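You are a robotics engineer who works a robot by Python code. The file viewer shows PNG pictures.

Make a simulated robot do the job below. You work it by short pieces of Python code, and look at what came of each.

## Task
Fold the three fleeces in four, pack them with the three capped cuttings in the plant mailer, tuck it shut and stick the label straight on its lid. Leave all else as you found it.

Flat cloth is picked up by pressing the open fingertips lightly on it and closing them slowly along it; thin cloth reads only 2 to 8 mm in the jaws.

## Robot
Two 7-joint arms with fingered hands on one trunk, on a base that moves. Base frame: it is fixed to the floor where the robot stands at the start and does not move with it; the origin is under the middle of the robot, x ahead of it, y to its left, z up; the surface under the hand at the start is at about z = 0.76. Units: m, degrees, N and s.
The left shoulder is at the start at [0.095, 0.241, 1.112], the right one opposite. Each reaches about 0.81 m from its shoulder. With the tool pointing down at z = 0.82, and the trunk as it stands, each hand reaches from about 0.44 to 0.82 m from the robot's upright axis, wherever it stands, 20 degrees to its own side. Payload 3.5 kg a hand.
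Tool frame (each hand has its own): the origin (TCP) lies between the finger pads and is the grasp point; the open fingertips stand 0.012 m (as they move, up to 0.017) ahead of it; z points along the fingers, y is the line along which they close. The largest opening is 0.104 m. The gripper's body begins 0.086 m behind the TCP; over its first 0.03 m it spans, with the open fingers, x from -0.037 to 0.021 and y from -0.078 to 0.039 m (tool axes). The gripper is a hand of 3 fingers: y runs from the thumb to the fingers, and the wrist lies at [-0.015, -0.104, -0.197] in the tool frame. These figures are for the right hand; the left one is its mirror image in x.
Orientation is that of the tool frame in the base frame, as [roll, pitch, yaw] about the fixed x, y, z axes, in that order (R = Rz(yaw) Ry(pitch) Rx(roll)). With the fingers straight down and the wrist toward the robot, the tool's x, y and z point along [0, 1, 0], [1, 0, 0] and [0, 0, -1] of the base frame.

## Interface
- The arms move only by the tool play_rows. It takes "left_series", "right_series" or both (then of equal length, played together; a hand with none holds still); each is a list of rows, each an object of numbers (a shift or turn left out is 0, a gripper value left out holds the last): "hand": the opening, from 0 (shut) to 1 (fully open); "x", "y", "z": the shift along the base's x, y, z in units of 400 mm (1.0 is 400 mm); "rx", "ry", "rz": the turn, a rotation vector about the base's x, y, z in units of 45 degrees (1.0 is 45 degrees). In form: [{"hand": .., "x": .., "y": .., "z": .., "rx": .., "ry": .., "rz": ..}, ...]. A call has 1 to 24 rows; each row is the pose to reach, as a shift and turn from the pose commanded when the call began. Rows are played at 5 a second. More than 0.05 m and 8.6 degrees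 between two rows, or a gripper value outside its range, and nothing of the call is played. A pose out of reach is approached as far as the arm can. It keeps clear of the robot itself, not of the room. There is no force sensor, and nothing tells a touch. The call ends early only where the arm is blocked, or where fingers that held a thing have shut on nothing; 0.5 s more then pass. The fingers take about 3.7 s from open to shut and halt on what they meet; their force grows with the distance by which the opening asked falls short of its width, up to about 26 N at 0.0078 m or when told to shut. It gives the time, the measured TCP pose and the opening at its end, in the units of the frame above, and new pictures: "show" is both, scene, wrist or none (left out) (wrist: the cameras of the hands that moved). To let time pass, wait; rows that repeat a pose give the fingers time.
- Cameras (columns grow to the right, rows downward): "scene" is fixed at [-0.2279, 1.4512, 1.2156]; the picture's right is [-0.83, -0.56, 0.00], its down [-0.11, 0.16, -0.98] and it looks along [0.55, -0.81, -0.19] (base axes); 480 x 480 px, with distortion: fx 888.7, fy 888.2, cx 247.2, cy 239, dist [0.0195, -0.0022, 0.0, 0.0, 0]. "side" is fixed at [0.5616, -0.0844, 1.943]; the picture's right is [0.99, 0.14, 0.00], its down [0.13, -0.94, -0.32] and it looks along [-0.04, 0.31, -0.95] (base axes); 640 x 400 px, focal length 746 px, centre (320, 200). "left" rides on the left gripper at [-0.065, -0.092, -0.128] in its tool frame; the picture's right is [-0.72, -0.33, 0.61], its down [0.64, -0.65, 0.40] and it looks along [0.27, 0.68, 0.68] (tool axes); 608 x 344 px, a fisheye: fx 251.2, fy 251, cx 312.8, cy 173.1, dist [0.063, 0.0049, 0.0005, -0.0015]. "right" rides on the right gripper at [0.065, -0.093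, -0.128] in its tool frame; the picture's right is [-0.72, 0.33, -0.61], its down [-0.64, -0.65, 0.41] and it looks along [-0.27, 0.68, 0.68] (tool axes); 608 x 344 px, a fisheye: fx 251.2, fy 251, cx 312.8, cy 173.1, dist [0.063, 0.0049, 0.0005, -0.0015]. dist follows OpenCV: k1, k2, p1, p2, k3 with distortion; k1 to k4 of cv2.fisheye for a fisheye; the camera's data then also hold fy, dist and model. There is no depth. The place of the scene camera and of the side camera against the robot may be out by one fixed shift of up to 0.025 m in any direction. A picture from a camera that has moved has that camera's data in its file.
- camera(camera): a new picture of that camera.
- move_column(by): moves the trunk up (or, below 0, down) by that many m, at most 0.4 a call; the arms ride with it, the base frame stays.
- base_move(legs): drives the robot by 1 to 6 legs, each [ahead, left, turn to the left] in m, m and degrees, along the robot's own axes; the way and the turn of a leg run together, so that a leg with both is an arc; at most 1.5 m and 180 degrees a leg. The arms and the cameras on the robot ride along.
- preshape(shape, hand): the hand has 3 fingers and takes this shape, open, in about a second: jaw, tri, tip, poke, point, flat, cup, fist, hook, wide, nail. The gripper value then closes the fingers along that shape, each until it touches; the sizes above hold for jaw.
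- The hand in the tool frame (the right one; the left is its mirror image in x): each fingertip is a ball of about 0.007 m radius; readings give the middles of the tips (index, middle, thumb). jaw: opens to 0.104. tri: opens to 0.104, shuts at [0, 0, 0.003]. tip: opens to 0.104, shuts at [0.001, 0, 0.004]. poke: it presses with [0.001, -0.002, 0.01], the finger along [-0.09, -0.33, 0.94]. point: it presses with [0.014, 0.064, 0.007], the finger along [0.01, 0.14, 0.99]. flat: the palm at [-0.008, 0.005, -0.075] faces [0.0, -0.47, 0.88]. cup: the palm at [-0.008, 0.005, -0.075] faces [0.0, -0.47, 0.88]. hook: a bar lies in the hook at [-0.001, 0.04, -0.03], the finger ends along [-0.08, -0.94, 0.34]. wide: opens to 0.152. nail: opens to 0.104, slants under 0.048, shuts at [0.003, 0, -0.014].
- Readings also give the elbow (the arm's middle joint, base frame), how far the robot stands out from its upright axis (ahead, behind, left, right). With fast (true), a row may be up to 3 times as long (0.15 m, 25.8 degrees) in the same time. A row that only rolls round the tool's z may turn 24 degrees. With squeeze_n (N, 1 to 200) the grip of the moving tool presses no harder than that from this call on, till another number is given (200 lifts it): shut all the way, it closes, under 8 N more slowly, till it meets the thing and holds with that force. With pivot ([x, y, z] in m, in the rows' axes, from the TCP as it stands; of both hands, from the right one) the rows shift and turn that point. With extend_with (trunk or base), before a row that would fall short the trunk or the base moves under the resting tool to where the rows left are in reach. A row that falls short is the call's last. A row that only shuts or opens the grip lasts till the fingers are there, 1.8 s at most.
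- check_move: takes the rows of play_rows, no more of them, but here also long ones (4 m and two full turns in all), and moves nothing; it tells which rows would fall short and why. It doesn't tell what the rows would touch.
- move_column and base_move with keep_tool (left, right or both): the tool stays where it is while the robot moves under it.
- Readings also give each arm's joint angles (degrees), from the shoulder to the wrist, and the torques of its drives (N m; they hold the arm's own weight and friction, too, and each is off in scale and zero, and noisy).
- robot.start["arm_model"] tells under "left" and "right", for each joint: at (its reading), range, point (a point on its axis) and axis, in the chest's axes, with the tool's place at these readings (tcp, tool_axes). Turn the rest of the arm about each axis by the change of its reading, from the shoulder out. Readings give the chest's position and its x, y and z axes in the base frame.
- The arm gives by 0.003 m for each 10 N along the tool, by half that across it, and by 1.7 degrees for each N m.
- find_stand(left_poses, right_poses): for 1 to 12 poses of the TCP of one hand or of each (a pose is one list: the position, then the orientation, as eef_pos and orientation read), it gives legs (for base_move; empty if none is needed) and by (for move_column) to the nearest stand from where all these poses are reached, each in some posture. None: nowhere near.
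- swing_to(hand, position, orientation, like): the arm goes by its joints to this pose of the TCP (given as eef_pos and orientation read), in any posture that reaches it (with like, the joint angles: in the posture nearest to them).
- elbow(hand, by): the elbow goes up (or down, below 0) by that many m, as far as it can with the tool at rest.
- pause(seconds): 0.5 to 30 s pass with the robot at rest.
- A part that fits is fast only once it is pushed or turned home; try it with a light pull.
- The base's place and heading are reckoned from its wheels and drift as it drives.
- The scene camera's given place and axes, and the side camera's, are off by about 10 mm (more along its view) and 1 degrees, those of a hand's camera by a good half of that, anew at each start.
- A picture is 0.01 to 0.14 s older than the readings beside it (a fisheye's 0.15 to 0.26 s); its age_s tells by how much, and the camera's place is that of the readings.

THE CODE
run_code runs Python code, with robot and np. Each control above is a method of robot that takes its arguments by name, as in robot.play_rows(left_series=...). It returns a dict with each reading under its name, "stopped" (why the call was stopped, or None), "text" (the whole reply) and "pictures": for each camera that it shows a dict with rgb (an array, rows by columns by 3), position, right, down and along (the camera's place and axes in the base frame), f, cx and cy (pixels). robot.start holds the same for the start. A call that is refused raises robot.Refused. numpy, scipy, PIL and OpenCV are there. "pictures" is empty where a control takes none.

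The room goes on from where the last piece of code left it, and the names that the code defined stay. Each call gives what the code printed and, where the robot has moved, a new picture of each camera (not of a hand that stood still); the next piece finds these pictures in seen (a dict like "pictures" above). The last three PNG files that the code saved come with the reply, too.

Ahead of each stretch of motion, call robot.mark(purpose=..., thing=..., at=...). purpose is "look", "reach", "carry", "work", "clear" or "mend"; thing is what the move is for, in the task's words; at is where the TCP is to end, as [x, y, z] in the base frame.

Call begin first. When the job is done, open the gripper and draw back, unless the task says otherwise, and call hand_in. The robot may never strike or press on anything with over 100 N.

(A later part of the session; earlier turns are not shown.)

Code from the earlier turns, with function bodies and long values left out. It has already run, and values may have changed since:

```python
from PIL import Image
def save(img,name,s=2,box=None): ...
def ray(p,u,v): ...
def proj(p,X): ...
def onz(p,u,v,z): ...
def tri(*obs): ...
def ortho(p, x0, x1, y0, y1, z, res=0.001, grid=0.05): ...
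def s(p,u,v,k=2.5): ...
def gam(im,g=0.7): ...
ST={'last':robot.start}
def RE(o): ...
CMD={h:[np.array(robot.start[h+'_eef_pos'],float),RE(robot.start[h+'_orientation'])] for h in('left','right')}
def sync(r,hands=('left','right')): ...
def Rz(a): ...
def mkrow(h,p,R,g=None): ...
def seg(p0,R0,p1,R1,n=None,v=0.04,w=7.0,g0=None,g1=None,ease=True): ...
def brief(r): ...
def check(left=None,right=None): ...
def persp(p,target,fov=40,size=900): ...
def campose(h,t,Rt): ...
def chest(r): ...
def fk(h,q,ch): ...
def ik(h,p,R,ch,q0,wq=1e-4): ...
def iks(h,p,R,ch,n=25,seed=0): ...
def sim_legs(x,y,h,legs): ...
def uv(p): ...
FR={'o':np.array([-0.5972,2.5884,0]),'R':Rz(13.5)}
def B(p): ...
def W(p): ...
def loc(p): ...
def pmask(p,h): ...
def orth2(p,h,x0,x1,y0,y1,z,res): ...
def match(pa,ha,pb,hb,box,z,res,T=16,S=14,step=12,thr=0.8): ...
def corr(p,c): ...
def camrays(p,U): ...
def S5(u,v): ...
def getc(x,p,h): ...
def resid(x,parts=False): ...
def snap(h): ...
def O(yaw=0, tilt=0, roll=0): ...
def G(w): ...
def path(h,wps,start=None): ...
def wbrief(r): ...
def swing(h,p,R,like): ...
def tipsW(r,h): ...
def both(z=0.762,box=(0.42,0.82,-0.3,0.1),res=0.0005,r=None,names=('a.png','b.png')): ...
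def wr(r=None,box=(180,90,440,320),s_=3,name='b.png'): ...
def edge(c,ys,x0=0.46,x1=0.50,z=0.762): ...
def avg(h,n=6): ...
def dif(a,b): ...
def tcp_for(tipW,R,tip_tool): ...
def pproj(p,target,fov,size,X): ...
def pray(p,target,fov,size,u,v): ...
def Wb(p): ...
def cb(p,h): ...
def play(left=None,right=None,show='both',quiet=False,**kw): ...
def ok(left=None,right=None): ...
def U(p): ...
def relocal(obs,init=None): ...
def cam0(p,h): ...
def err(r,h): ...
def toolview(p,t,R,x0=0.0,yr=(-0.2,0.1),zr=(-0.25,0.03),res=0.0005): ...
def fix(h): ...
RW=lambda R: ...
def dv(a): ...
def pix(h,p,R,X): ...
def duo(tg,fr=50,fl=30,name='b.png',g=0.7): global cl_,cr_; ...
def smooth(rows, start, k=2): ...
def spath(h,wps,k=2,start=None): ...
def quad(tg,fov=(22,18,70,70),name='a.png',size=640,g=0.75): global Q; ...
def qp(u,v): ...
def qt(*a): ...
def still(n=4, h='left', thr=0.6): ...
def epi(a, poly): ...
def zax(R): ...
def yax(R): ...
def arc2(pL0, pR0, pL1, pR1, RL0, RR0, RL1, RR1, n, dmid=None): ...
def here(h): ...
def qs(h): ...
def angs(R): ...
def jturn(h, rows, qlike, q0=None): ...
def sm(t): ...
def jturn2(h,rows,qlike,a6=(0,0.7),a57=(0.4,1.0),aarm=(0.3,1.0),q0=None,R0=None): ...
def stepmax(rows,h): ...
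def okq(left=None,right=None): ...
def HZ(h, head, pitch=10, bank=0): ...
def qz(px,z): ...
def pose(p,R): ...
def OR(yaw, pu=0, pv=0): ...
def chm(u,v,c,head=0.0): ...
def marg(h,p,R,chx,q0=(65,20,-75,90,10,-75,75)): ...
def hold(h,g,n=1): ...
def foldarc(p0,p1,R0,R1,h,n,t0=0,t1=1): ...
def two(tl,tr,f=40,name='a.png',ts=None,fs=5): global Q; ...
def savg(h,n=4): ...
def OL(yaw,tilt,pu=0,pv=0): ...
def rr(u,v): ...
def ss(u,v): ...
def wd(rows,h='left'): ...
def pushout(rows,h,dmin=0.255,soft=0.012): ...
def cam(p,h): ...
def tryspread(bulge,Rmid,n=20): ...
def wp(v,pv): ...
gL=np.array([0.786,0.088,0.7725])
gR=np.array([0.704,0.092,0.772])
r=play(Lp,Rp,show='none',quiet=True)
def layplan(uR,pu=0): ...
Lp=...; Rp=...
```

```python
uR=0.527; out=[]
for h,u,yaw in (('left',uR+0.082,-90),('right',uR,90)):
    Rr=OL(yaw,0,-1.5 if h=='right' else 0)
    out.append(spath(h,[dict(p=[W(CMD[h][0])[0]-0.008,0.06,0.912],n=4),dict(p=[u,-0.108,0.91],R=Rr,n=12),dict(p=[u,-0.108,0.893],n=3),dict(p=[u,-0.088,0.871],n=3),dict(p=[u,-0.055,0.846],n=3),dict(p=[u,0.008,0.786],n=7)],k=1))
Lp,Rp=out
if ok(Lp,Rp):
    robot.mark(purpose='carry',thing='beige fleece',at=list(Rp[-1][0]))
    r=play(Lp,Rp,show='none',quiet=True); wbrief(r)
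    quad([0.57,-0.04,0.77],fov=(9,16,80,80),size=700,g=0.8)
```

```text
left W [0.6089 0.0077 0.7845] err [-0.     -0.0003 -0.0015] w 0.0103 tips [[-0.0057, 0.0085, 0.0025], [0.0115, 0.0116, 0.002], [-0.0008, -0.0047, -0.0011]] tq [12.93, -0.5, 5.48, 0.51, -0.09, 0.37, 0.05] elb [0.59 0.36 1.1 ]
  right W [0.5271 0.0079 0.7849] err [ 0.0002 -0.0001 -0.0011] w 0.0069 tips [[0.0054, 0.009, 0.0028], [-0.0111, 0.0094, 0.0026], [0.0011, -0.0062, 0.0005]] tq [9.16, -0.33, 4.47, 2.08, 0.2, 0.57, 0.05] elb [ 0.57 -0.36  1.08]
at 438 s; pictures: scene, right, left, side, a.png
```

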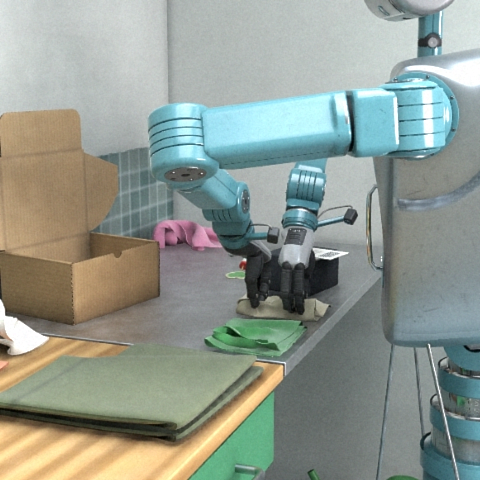

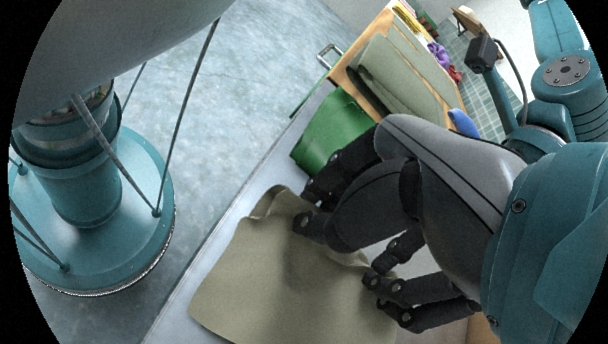

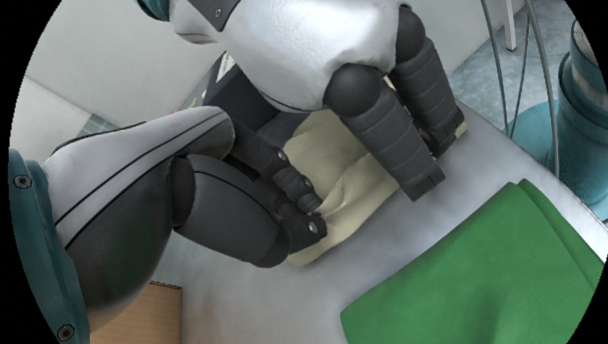

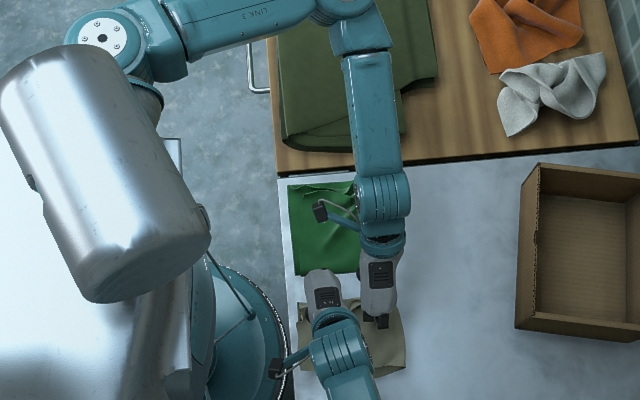

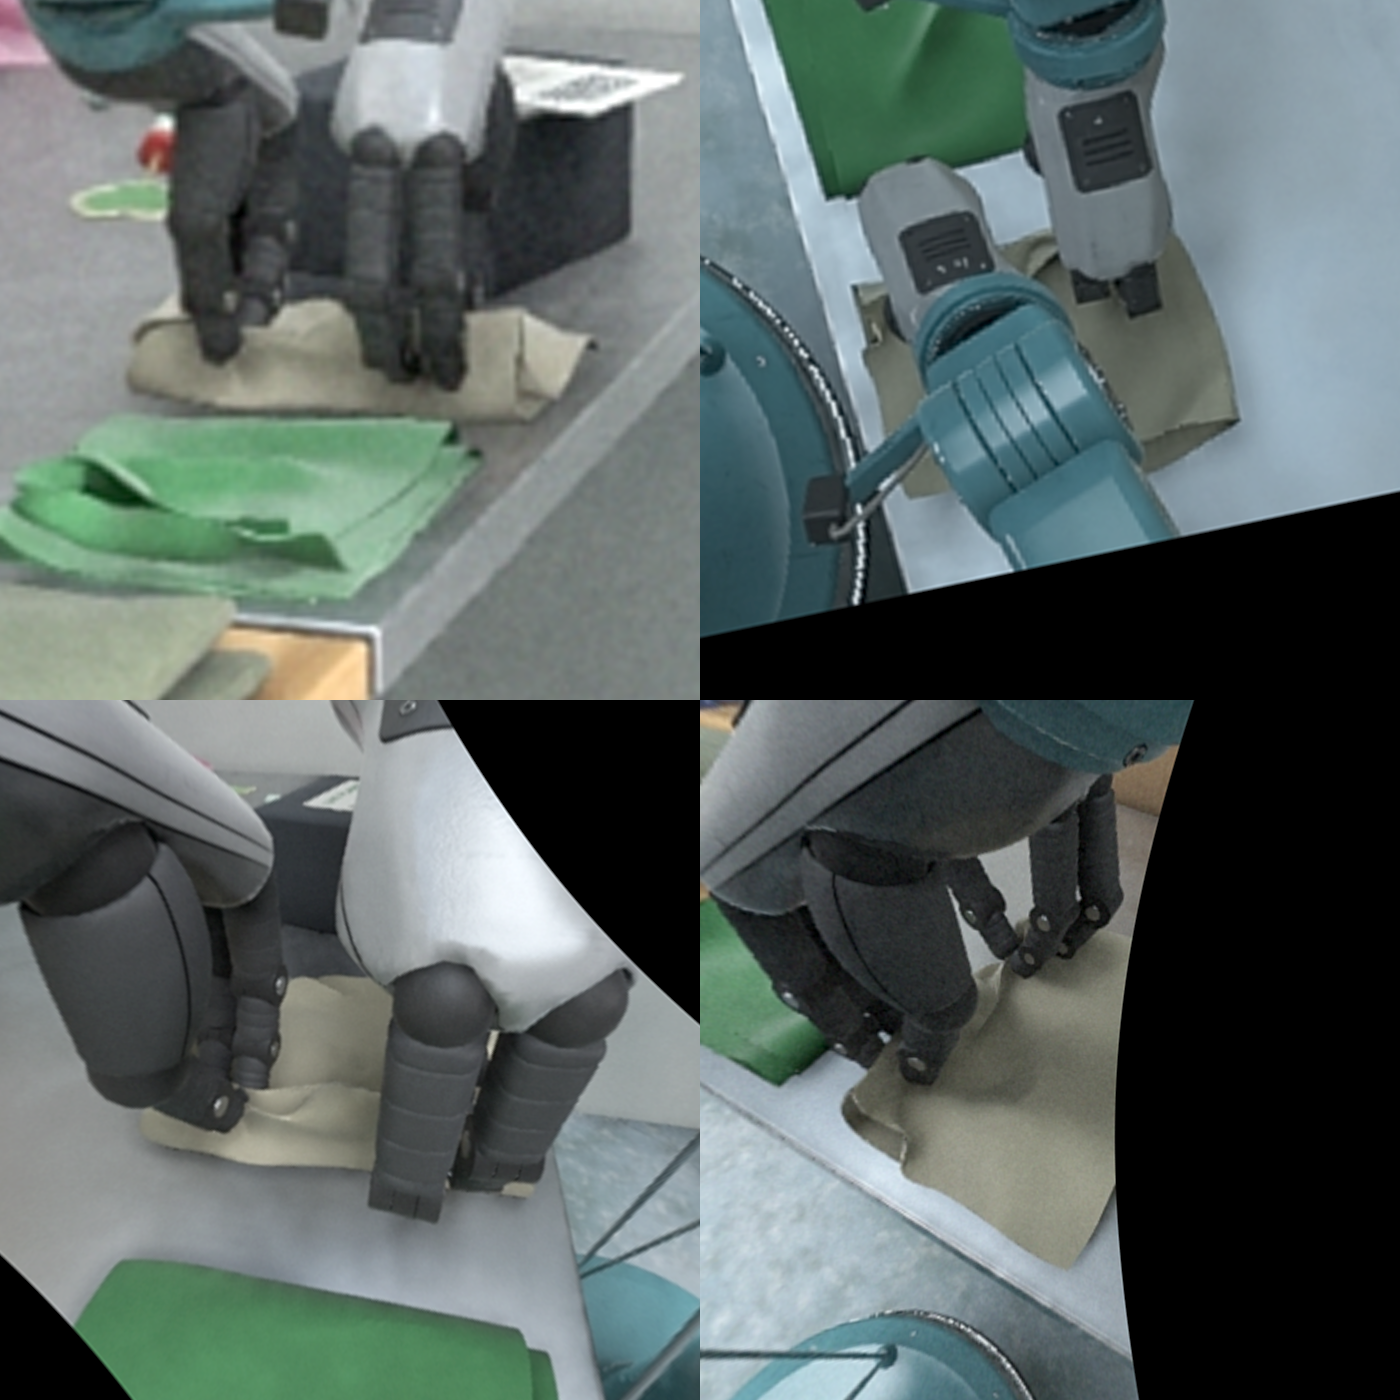

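```python
pL=np.array(here('left')); pR=np.array(here('right')); g=G(0.03)
Lp=path('left',[dict(p=pL+[0,0.003,0.0],n=4,g0=G(0.008),g1=g,ease=False)]); Rp=path('right',[dict(p=pR+[0,0.003,0.0],n=4,g0=G(0.008),g1=g,ease=False)])
Lp+=hold('left',g,0); 
Lp+=spath('left',[dict(p=pL+[0,0.01,0.06],n=5),dict(p=(0.66,0.12,0.93),R=O(-65,5),n=8)],k=1,start=Lp[-1])
Rp+=spath('right',[dict(p=pR+[0,0.006,0.06],n=5),dict(p=(0.58,-0.10,0.93),R=O(75,3),n=5),dict(p=(0.83,-0.42,0.92),R=O(5,8),n=14)],k=2,start=Rp[-1])
print(stepmax(Rp,'right'),wd(Rp,'right').min())
if ok(Lp,Rp):
    robot.mark(purpose='reach',thing='pink fleece',at=list(Rp[-1][0]))
    r=play(Lp,Rp,show='none',quiet=True); wbrief(r)
    quad([0.96,-0.55,0.78],fov=(6,16,25,65),size=700,g=0.8)
    Image.fromarray(gam(ortho(fix('side'),0.45,0.70,-0.16,0.26,0.764,0.0005,0.02),.7)).save('b.png')
```

```text
(5.0, np.float64(0.03)) 0.258
  left W [0.6607 0.1199 0.9283] err [ 0.0007  0.     -0.0017] w 0.0305 tips [[-0.0059, 0.0226, 0.0041], [0.0118, 0.0216, 0.0036], [-0.0002, -0.021, 0.0027]] tq [11.7, -0.86, 5.7, -0.18, 0.07, 0.6, 0.01] elb [0.51 0.48 1.17]
  right W [ 0.83   -0.4204  0.9184] err [ 0.0001 -0.0004 -0.0016] w 0.0283 tips [[0.0059, 0.0221, 0.0036], [-0.0112, 0.0228, 0.0043], [-0.0004, -0.0232, 0.0031]] tq [9.78, -2.63, 6.28, 0.14, 0.01, 0.57, 0.12] elb [ 0.43 -0.49  1.15]
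at 445 s; pictures: scene, right, left, side, a.png, b.png
```

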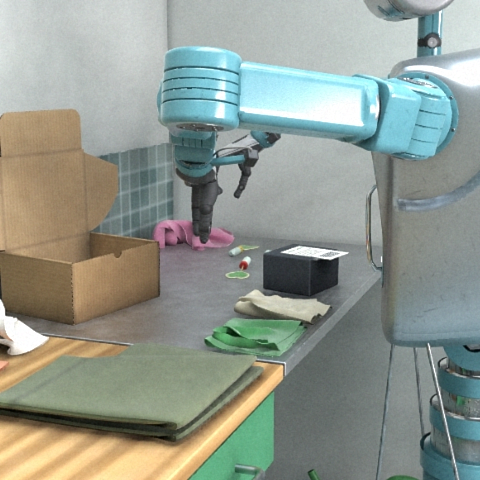

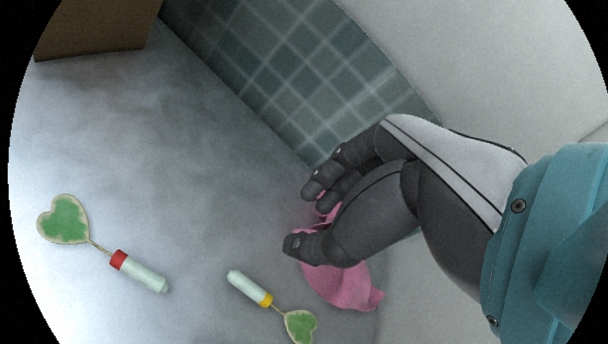

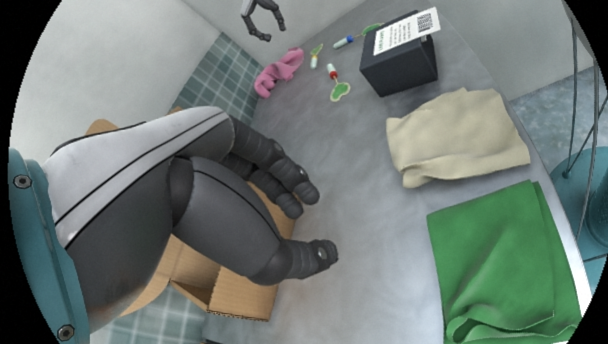

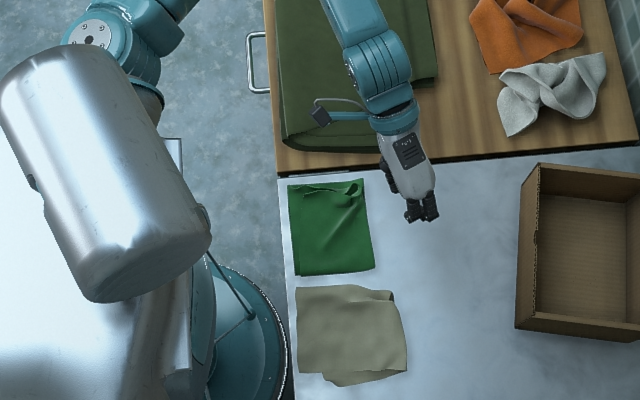

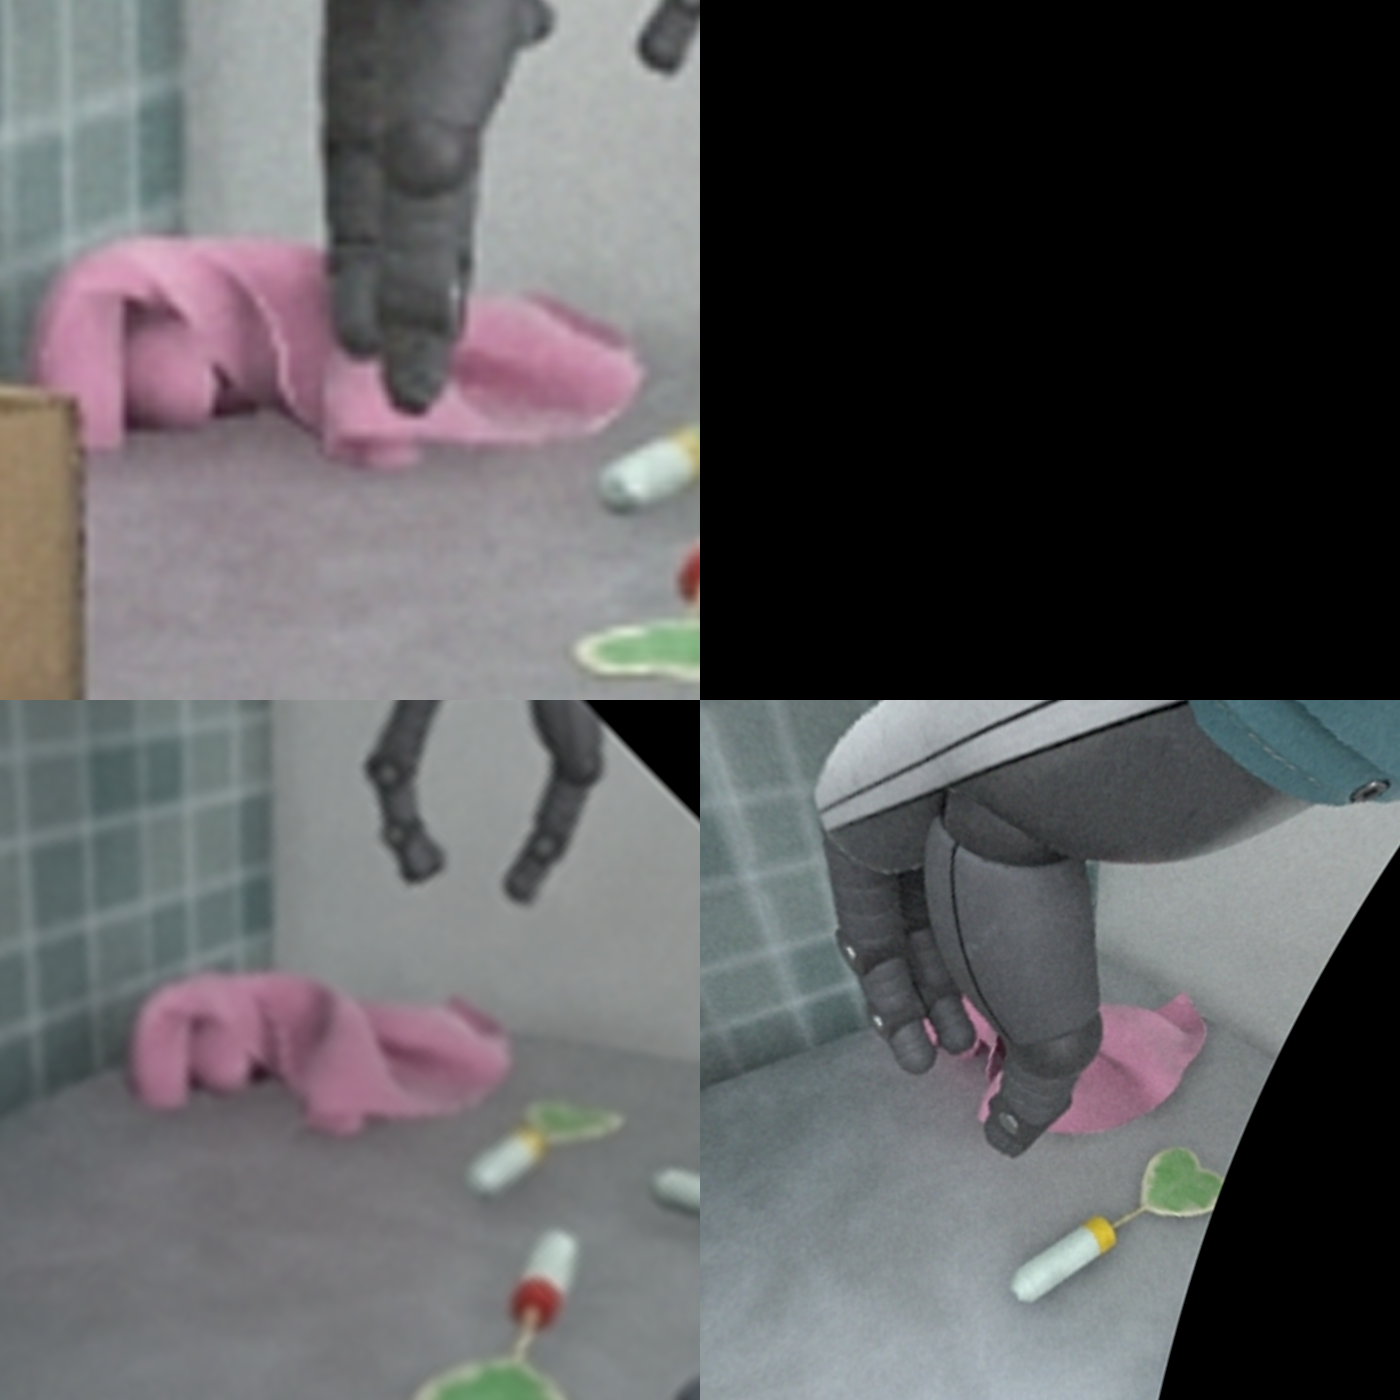

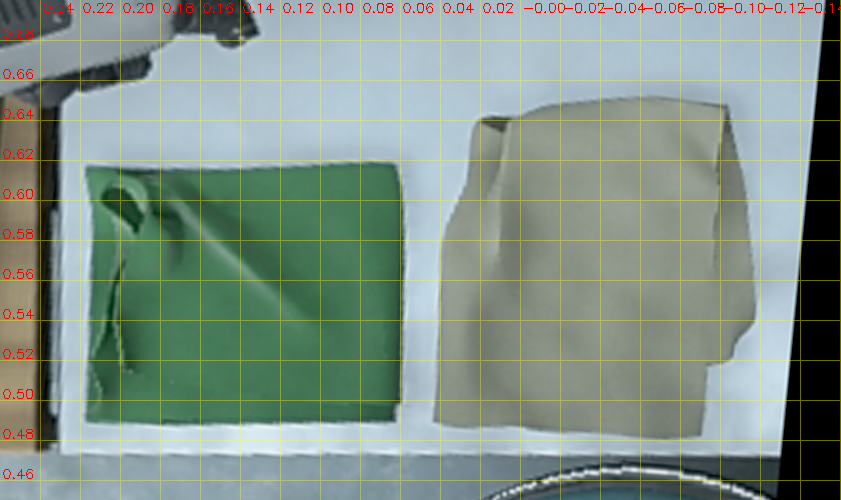

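```python
cl=savg('left',5); cr=savg('right',4); cs=savg('scene',5)
tg=[0.94,-0.52,0.78]
ims=[gam(persp(cl,tg,18,700),0.9),gam(persp(cr,tg,40,700),0.8),gam(persp(cs,tg,5.5,700),1.0)]
Image.fromarray(np.concatenate(ims,1)).save('a.png')
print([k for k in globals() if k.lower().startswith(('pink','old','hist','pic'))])
```

```text
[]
at 445 s; pictures: none, as the robot has not moved
```

View /tmp/a.png

```text
The path /tmp/a.png does not exist. Please provide a valid path.
```

```python
import os; print(os.getcwd())
Image.fromarray(np.concatenate(ims,1)).save('c.png')
```

```text
/workdir/runs/start0
at 445 s; pictures: none, as the robot has not moved
```

```python
ims=[gam(persp(cl,tg,18,640),0.9),gam(persp(cr,tg,40,640),0.8),gam(persp(cs,tg,5.5,640),1.0)]
Image.fromarray(np.concatenate(ims,1)).save('a.png')
```

```text
at 445 s; pictures: a.png
```

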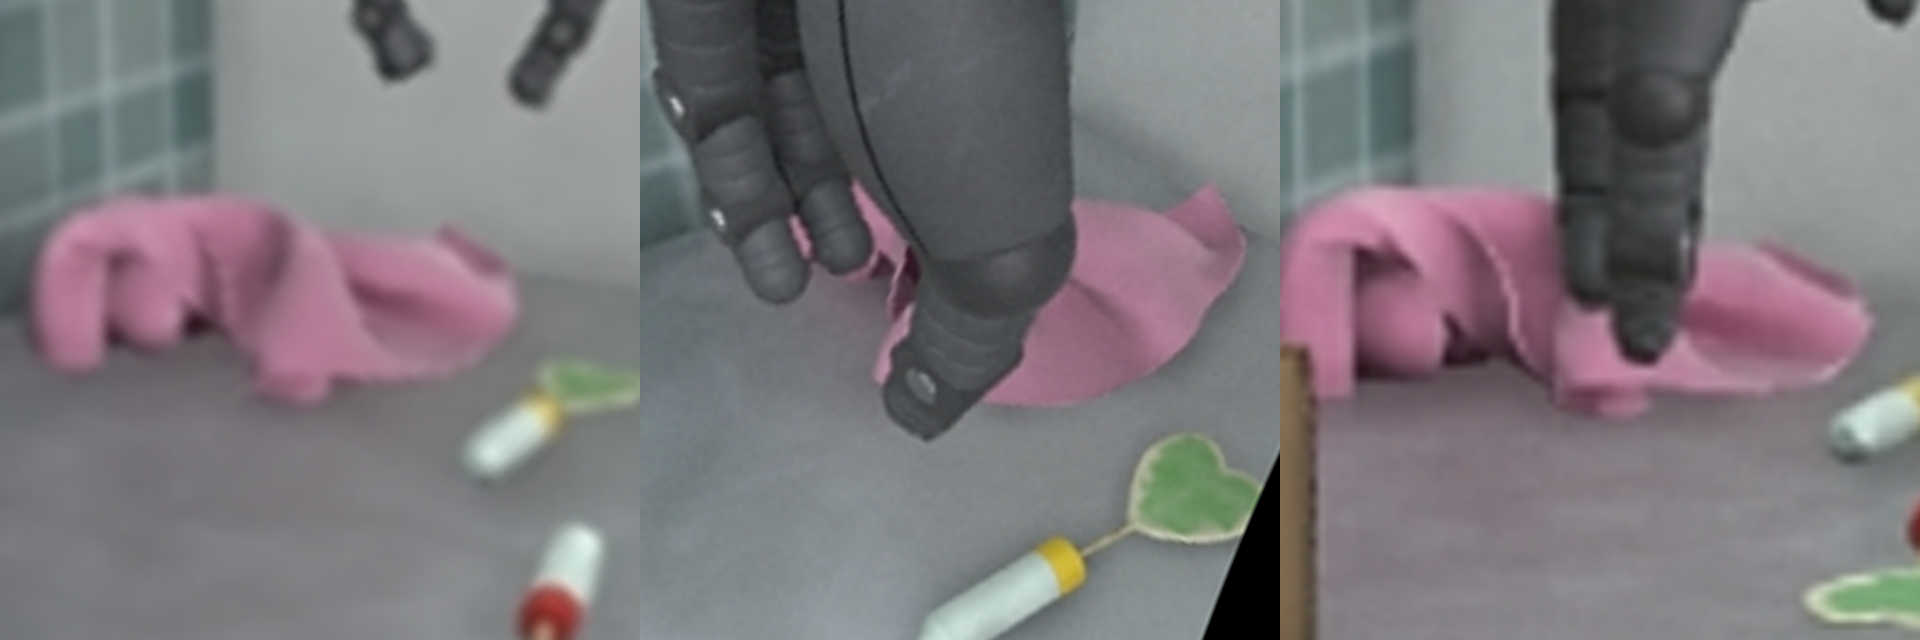

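```python
cr0=cr
Rp=path('right',[dict(p=(0.875,-0.535,0.875),R=O(0,14),n=6)])
if ok(None,Rp):
    robot.mark(purpose='reach',thing='pink fleece',at=list(Rp[-1][0]))
    r=play(None,Rp,show='none',quiet=True); wbrief(r); print(qs('right'))
    quad([0.96,-0.50,0.78],fov=(6,16,20,45),size=700,g=0.8)
```

```text
left W [0.6605 0.1198 0.9283] err [ 0.0005 -0.0001 -0.0017] w 0.0305 tips [[-0.0059, 0.0226, 0.0041], [0.0118, 0.0216, 0.0036], [-0.0002, -0.021, 0.0027]] tq [11.35, -1.31, 5.59, -0.33, 0.03, 0.63, 0.03] elb [0.51 0.48 1.17]
  right W [ 0.8749 -0.5353  0.8733] err [-0.0001 -0.0003 -0.0017] w 0.0283 tips [[0.0059, 0.0221, 0.0036], [-0.0112, 0.0228, 0.0043], [-0.0004, -0.0232, 0.0031]] tq [11.34, 1.12, 4.92, -0.49, 0.15, 0.69, 0.05] elb [ 0.47 -0.47  1.11]
[  94.4   63.7 -101.1   53.5  117.9  -25.4  -24.7]
at 447 s; pictures: scene, right, side, a.png
```

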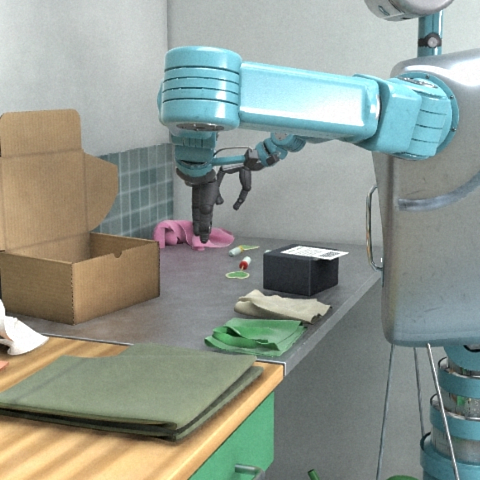

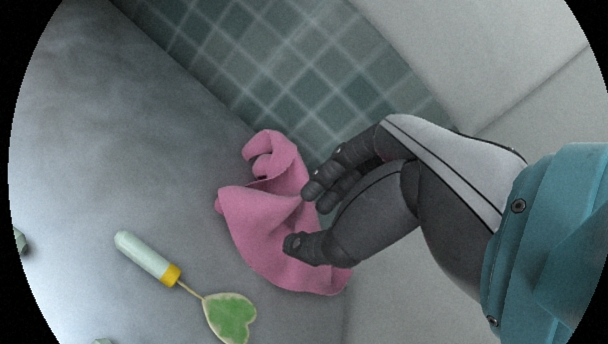

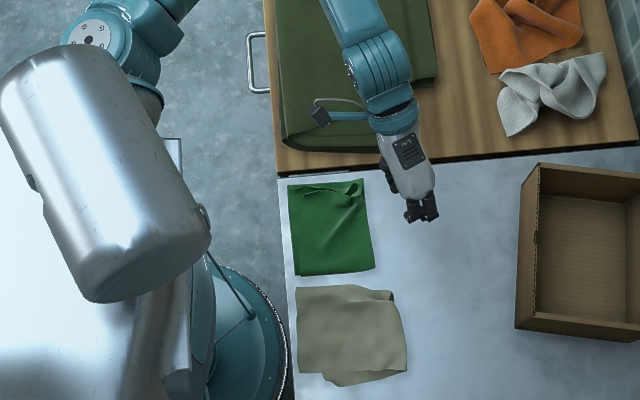

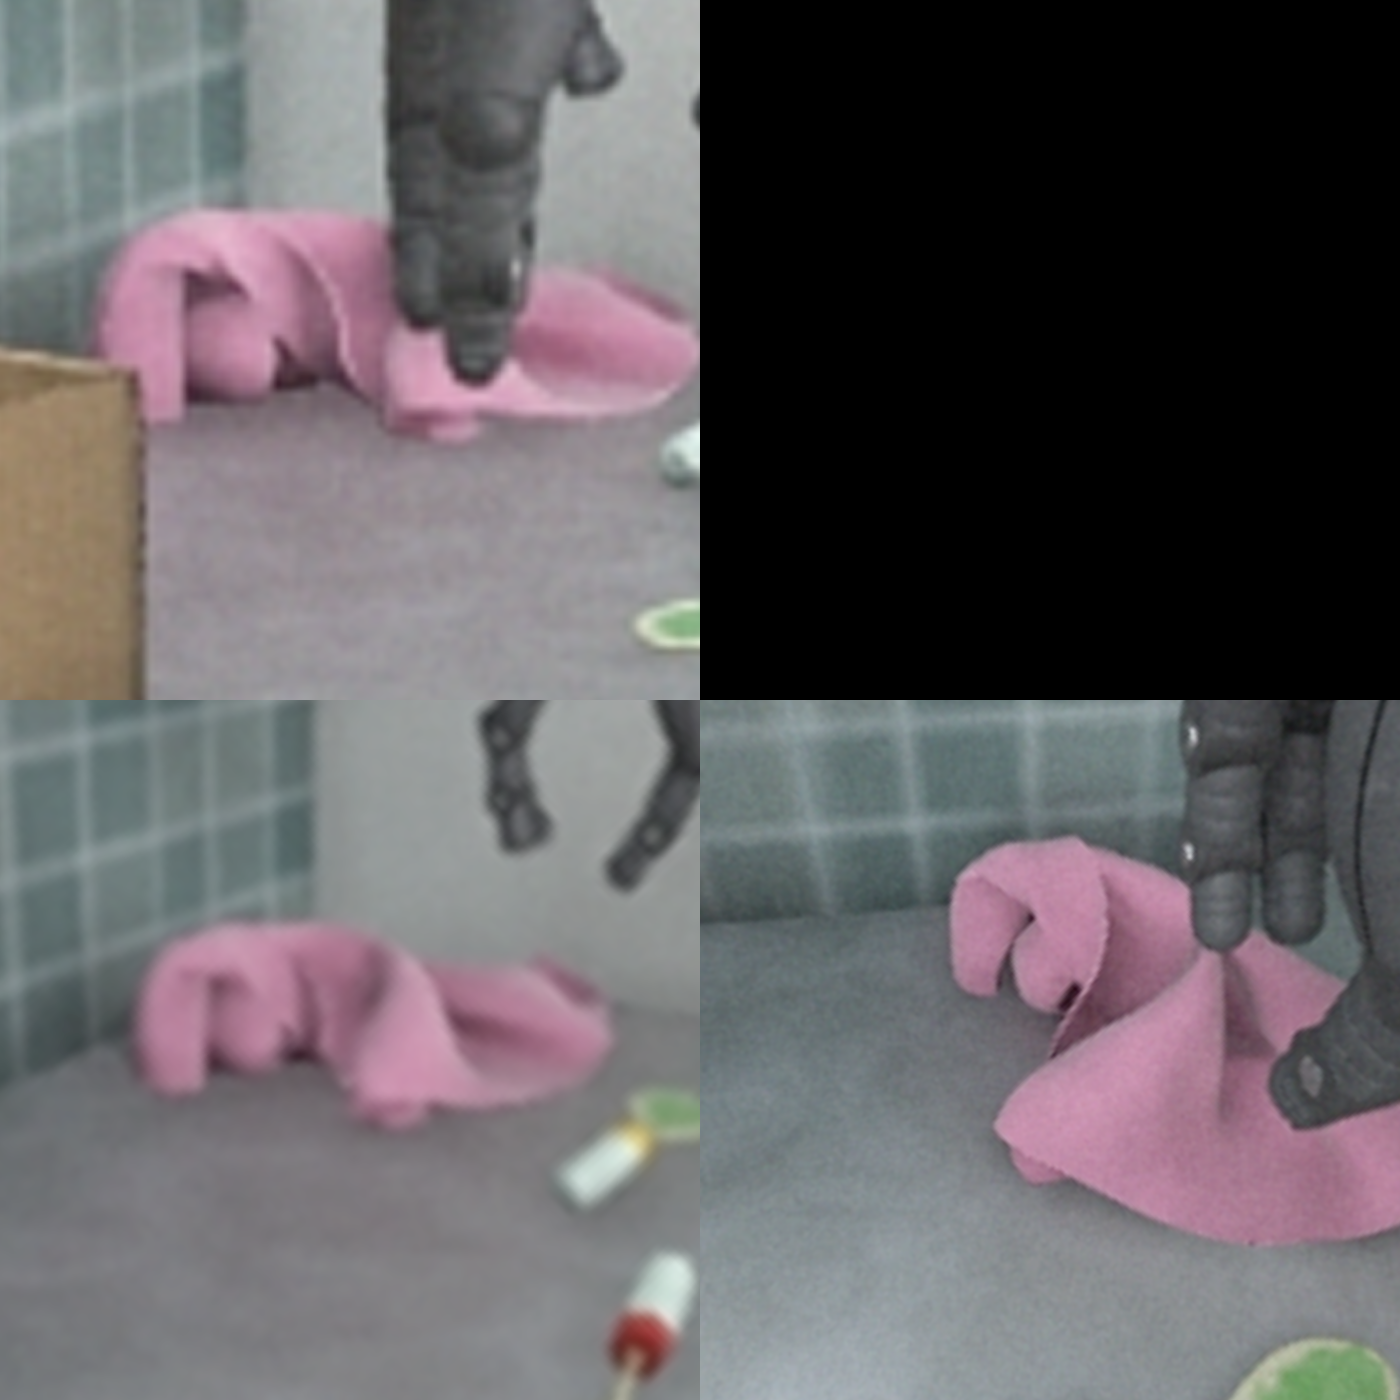

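```python
print('cornertop',qt((997,1125),(385,392)), qt((997,1125),(355,1095)))
print('tip',qt((1035,1180),(465,438)), qt((1035,1180),(405,1125)))
print('ridge top',qt((1212,950),(410,955)))
print('hem',qz((1100,1185),0.763),qz((1250,1243),0.763),qt((1105,900),(300,255)),qt((1060,1045),(350,380)))
print('farleft',qt((985,995),(180,420)),qt((985,995),(195,1090)))
cr=savg('right',5); cl=savg('left',4)
Image.fromarray(np.concatenate([gam(persp(cr,[0.925,-0.49,0.772],20,900),1.0),gam(persp(cl,[0.925,-0.49,0.772],8,900),1.0)],1)).save('a.png')
```

```text
cornertop (array([ 0.9368, -0.4784,  0.7709]), [0.0014, 0.0014]) (array([ 0.9423, -0.4784,  0.7672]), [0.003, 0.003])
tip (array([ 0.9169, -0.4899,  0.7578]), [0.0027, 0.0027]) (array([ 0.9255, -0.4896,  0.7544]), [0.002, 0.002])
ridge top (array([ 0.9648, -0.5572,  0.8099]), [0.0034, 0.0034])
hem [ 0.9111 -0.5098  0.763 ] [ 0.8826 -0.5514  0.763 ] (array([ 0.9935, -0.526 ,  0.8104]), [0.0069, 0.0069]) (array([ 0.9653, -0.5056,  0.7714]), [0.0041, 0.0041])
farleft (array([ 1.0151, -0.4813,  0.7584]), [0.0038, 0.0038]) (array([ 1.0263, -0.4811,  0.7552]), [0.0007, 0.0007])
at 447 s; pictures: a.png
```

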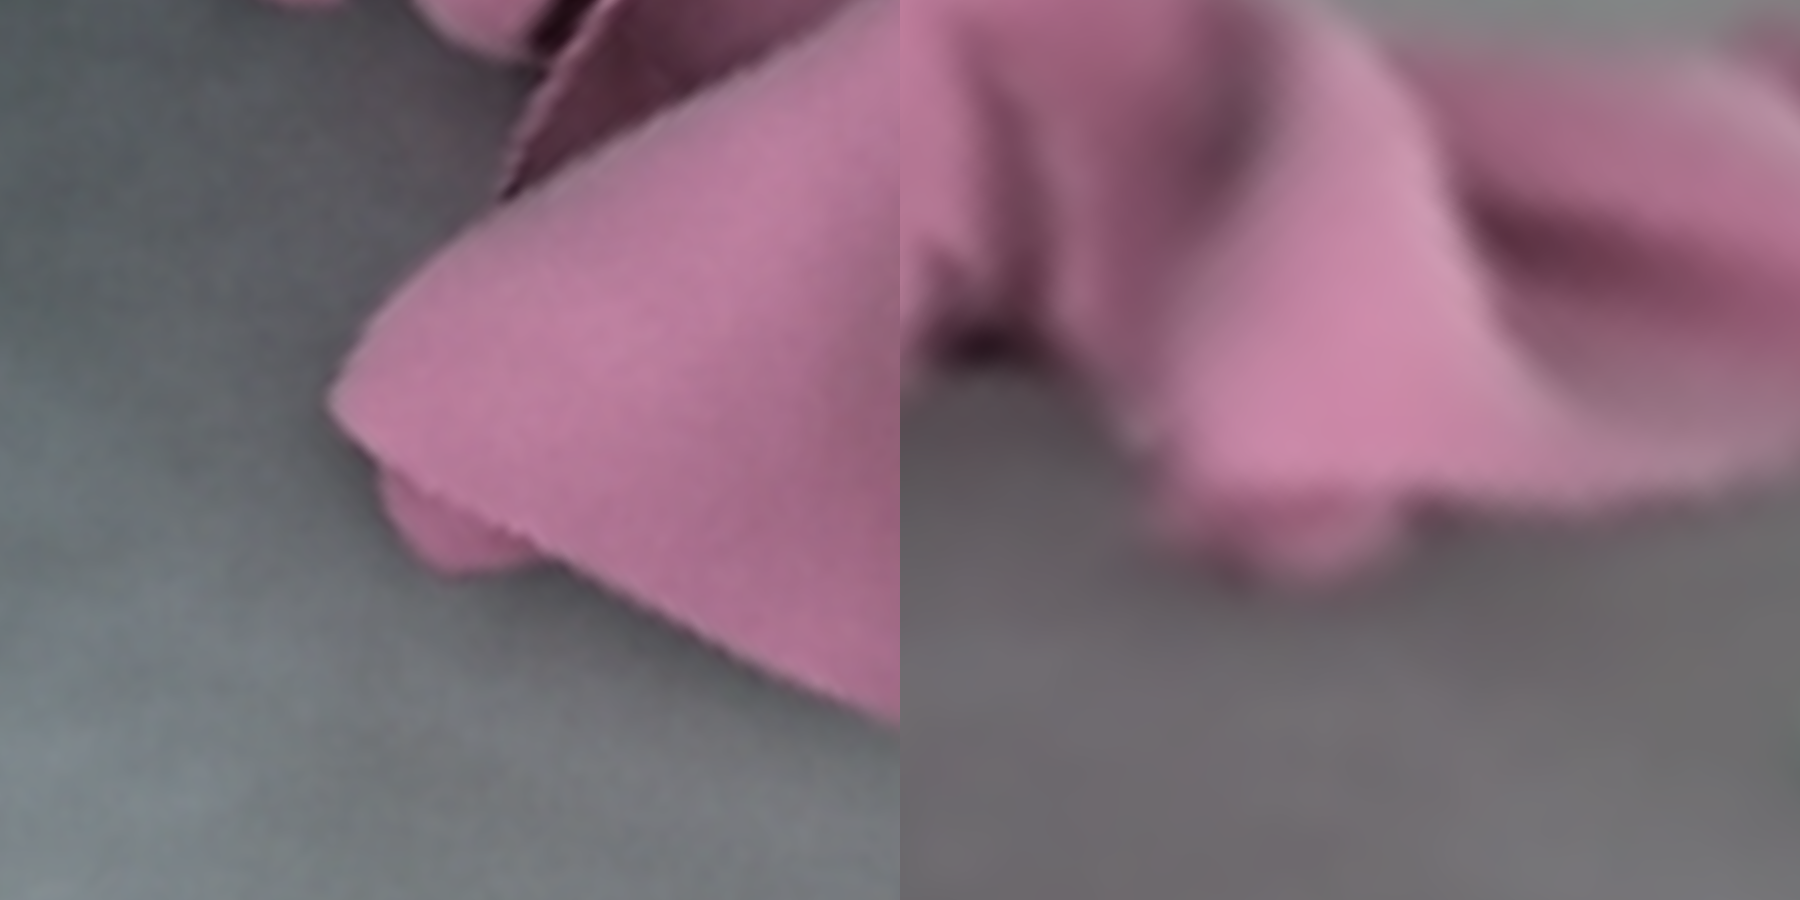

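```python
pg=np.array([0.936,-0.494,0.774]); ch=chest(ST['last'])
for yaw,pu,pv in ((20,10,-30),(10,12,-25),(10,15,-35),(0,15,-25),(0,10,-20),(15,5,-10),(15,5,0)):
    Rr=OL(yaw,0,pu,pv)
    print(yaw,pu,pv,wd([(B(pg),Rr,0)],'right'),marg('right',pg,Rr,ch,qs('right')),[marg('right',pg,Rr,chm(0.216,0.02,c),qs('right')) for c in (0.02,-0.05,-0.10,-0.15)])
```

```text
20 10 -30 [0.583] (0, 14, 16) [(0, 20, 22), (0, 33, 54), (0, 38, 65), (0, 42, 73)]
10 12 -25 [0.576] (0, 27, 29) [(0, 30, 32), (0, 44, 59), (0, 46, 69), (0, 48, 76)]
10 15 -35 [0.564] (0, 38, 40) [(0, 40, 42), (0, 56, 65), (0, 54, 75), (0, 53, 83)]
0 15 -25 [0.565] (0, 38, 40) [(0, 39, 41), (0, 61, 65), (0, 58, 75), (0, 57, 82)]
0 10 -20 [0.576] (0, 26, 29) [(0, 26, 32), (0, 47, 59), (0, 48, 69), (0, 50, 76)]
15 5 -10 [0.613] (23, 9, 11) [(21, 9, 11), (0, 29, 31), (0, 42, 47), (0, 42, 56)]
15 5 0 [0.63] (35, 9, 11) [(33, 9, 11), (6, 9, 11), (0, 32, 34), (0, 44, 46)]
at 447 s; pictures: none, as the robot has not moved
```

```python
for roll in (35,-35):
    print(roll,np.round(FR['R'].inv().apply(O(20,3,roll).apply([0,0,1])),2))
Rg=[O(20,3,x) for x in (35,-35) if FR['R'].inv().apply(O(20,3,x).apply([0,0,1]))[1]<0][0]
pg=np.array([0.936,-0.496,0.7775]); g=G(0.04)
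Rp=spath('right',[dict(p=pg+[-0.012,0.012,0.045],R=Rg,n=8,g0=G(0.03),g1=g),dict(p=pg,n=5,ease=True,g1=g)],k=1)
print(wd(Rp,'right'))
if ok(None,Rp):
    robot.mark(purpose='reach',thing='pink fleece',at=list(Rp[-1][0]))
    r=play(None,Rp,show='none',quiet=True); wbrief(r); print(qs('right'),tipsW(r,'right'))
    quad(pg,fov=(5,16,12,45),size=700,g=0.8)
```

```text
35 [-0.16  0.55 -0.82]
-35 [ 0.24 -0.52 -0.82]
[0.542 0.54  0.539 0.538 0.538 0.539 0.54  0.542 0.546 0.552 0.559 0.565
 0.57 ]
  left W [0.6604 0.1199 0.9283] err [ 0.0004  0.     -0.0017] w 0.0305 tips [[-0.0059, 0.0226, 0.0041], [0.0118, 0.0216, 0.0036], [-0.0002, -0.021, 0.0027]] tq [11.31, -1.16, 5.63, -0.2, 0.01, 0.61, 0.04] elb [0.51 0.48 1.17]
  right W [ 0.9363 -0.4958  0.7766] err [ 0.0003  0.0003 -0.0009] w 0.0386 tips [[0.0068, 0.0272, 0.0042], [-0.0113, 0.0267, 0.0041], [-0.0003, -0.0271, 0.0027]] tq [14.12, 2.42, 3.17, -1.76, 0.04, 0.5, 0.06] elb [ 0.55 -0.38  1.06]
[  88.    38.5 -118.5   35.    81.5  -12.    -8.1] [[ 0.9611 -0.4833  0.7707]
 [ 0.9652 -0.4976  0.7811]
 [ 0.9116 -0.5068  0.7731]]
at 450 s; pictures: scene, right, side, a.png
```

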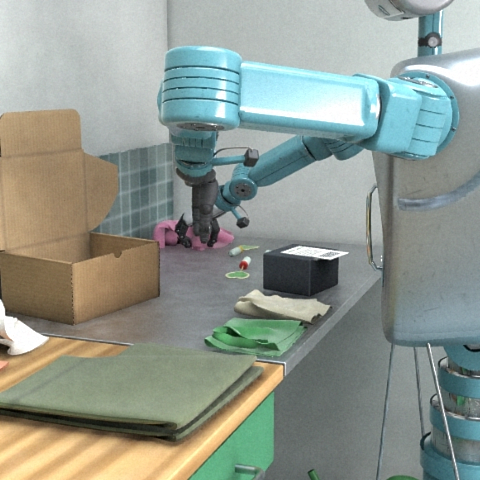

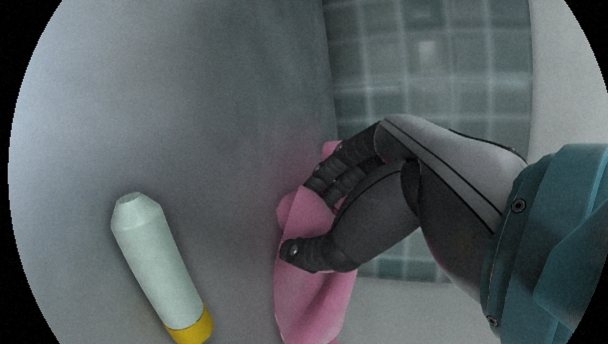

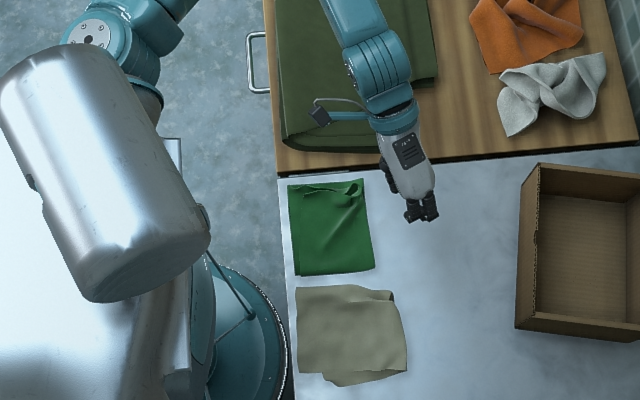

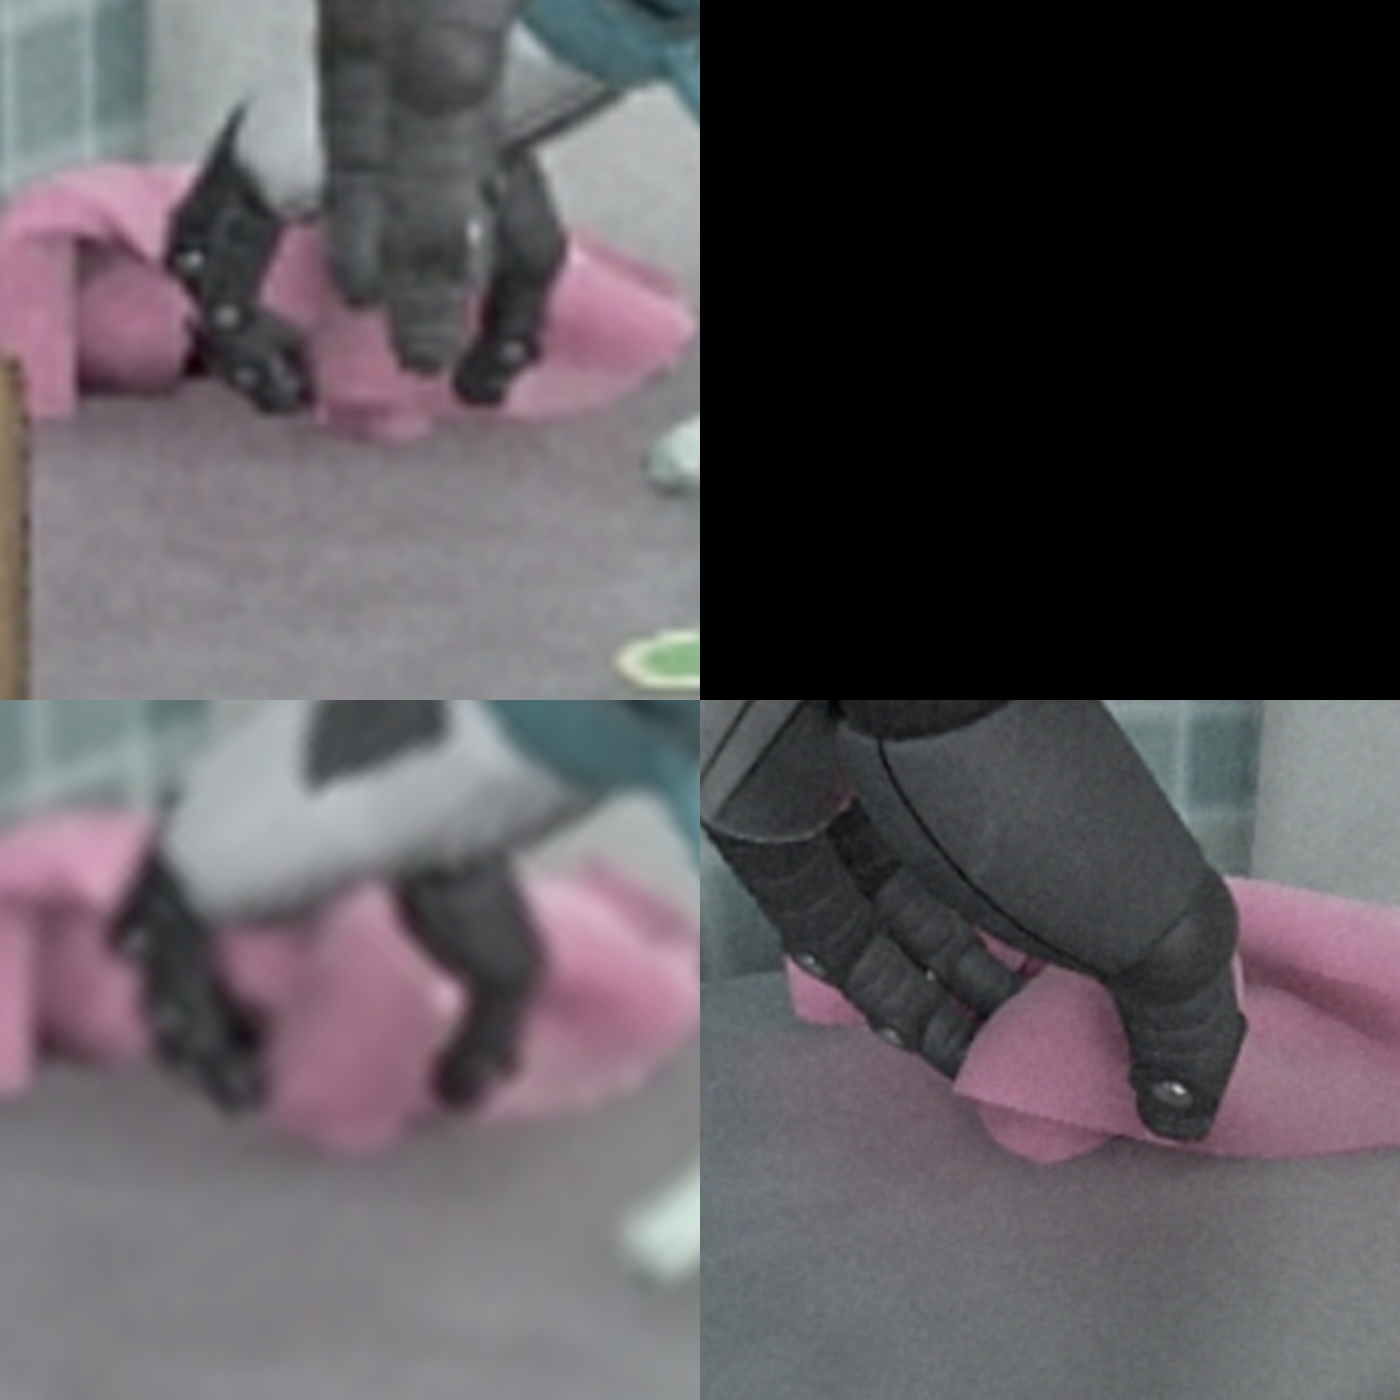

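```python
Rp=path('right',[dict(p=pg+[0,0,-0.0025],n=6,g0=g,g1=G(0.015),ease=False)]); Rp+=[(Rp[-1][0],Rp[-1][1],0.0)]*2
r=play(None,Rp,show='none',quiet=True,squeeze_n=15); wbrief(r)
robot.mark(purpose='carry',thing='pink fleece',at=list(B(np.array([0.76,-0.02,1.19]))))
Rp=path('right',[dict(p=pg+[0.0,-0.005,0.07],n=5)])
r=play(None,Rp,show='none',quiet=True); wbrief(r)
quad(here('right')+[0,-0.02,-0.03],fov=(7,16,18,60),size=700,g=0.8)
```

```text
left W [0.6603 0.1199 0.9284] err [ 0.0003  0.     -0.0016] w 0.0305 tips [[-0.0059, 0.0226, 0.0041], [0.0118, 0.0216, 0.0036], [-0.0002, -0.021, 0.0027]] tq [11.44, -1.13, 5.62, -0.16, 0.01, 0.61, 0.06] elb [0.51 0.48 1.17]
  right W [ 0.9361 -0.4961  0.7743] err [ 0.0001 -0.     -0.0007] w 0.0096 tips [[0.0064, 0.0091, 0.0035], [-0.0111, 0.0082, 0.002], [0.0008, -0.0056, 0.0]] tq [13.02, 1.68, 3.0, -1.75, 0.13, 0.3, 0.11] elb [ 0.55 -0.38  1.06]
  left W [0.6604 0.1198 0.9283] err [ 0.0004 -0.0001 -0.0017] w 0.0305 tips [[-0.0059, 0.0226, 0.0041], [0.0118, 0.0216, 0.0036], [-0.0002, -0.021, 0.0027]] tq [11.69, -1.2, 5.62, -0.15, 0.0, 0.59, 0.06] elb [0.51 0.48 1.17]
  right W [ 0.9358 -0.5013  0.8459] err [-0.0001 -0.0004 -0.0016] w 0.0039 tips [[0.0054, 0.0081, 0.0037], [-0.0109, 0.0063, 0.0021], [0.0013, -0.0074, 0.0018]] tq [13.16, 0.5, 4.25, -1.81, 0.04, 0.56, 0.02] elb [ 0.54 -0.41  1.11]
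at 455 s; pictures: scene, right, side, a.png
```

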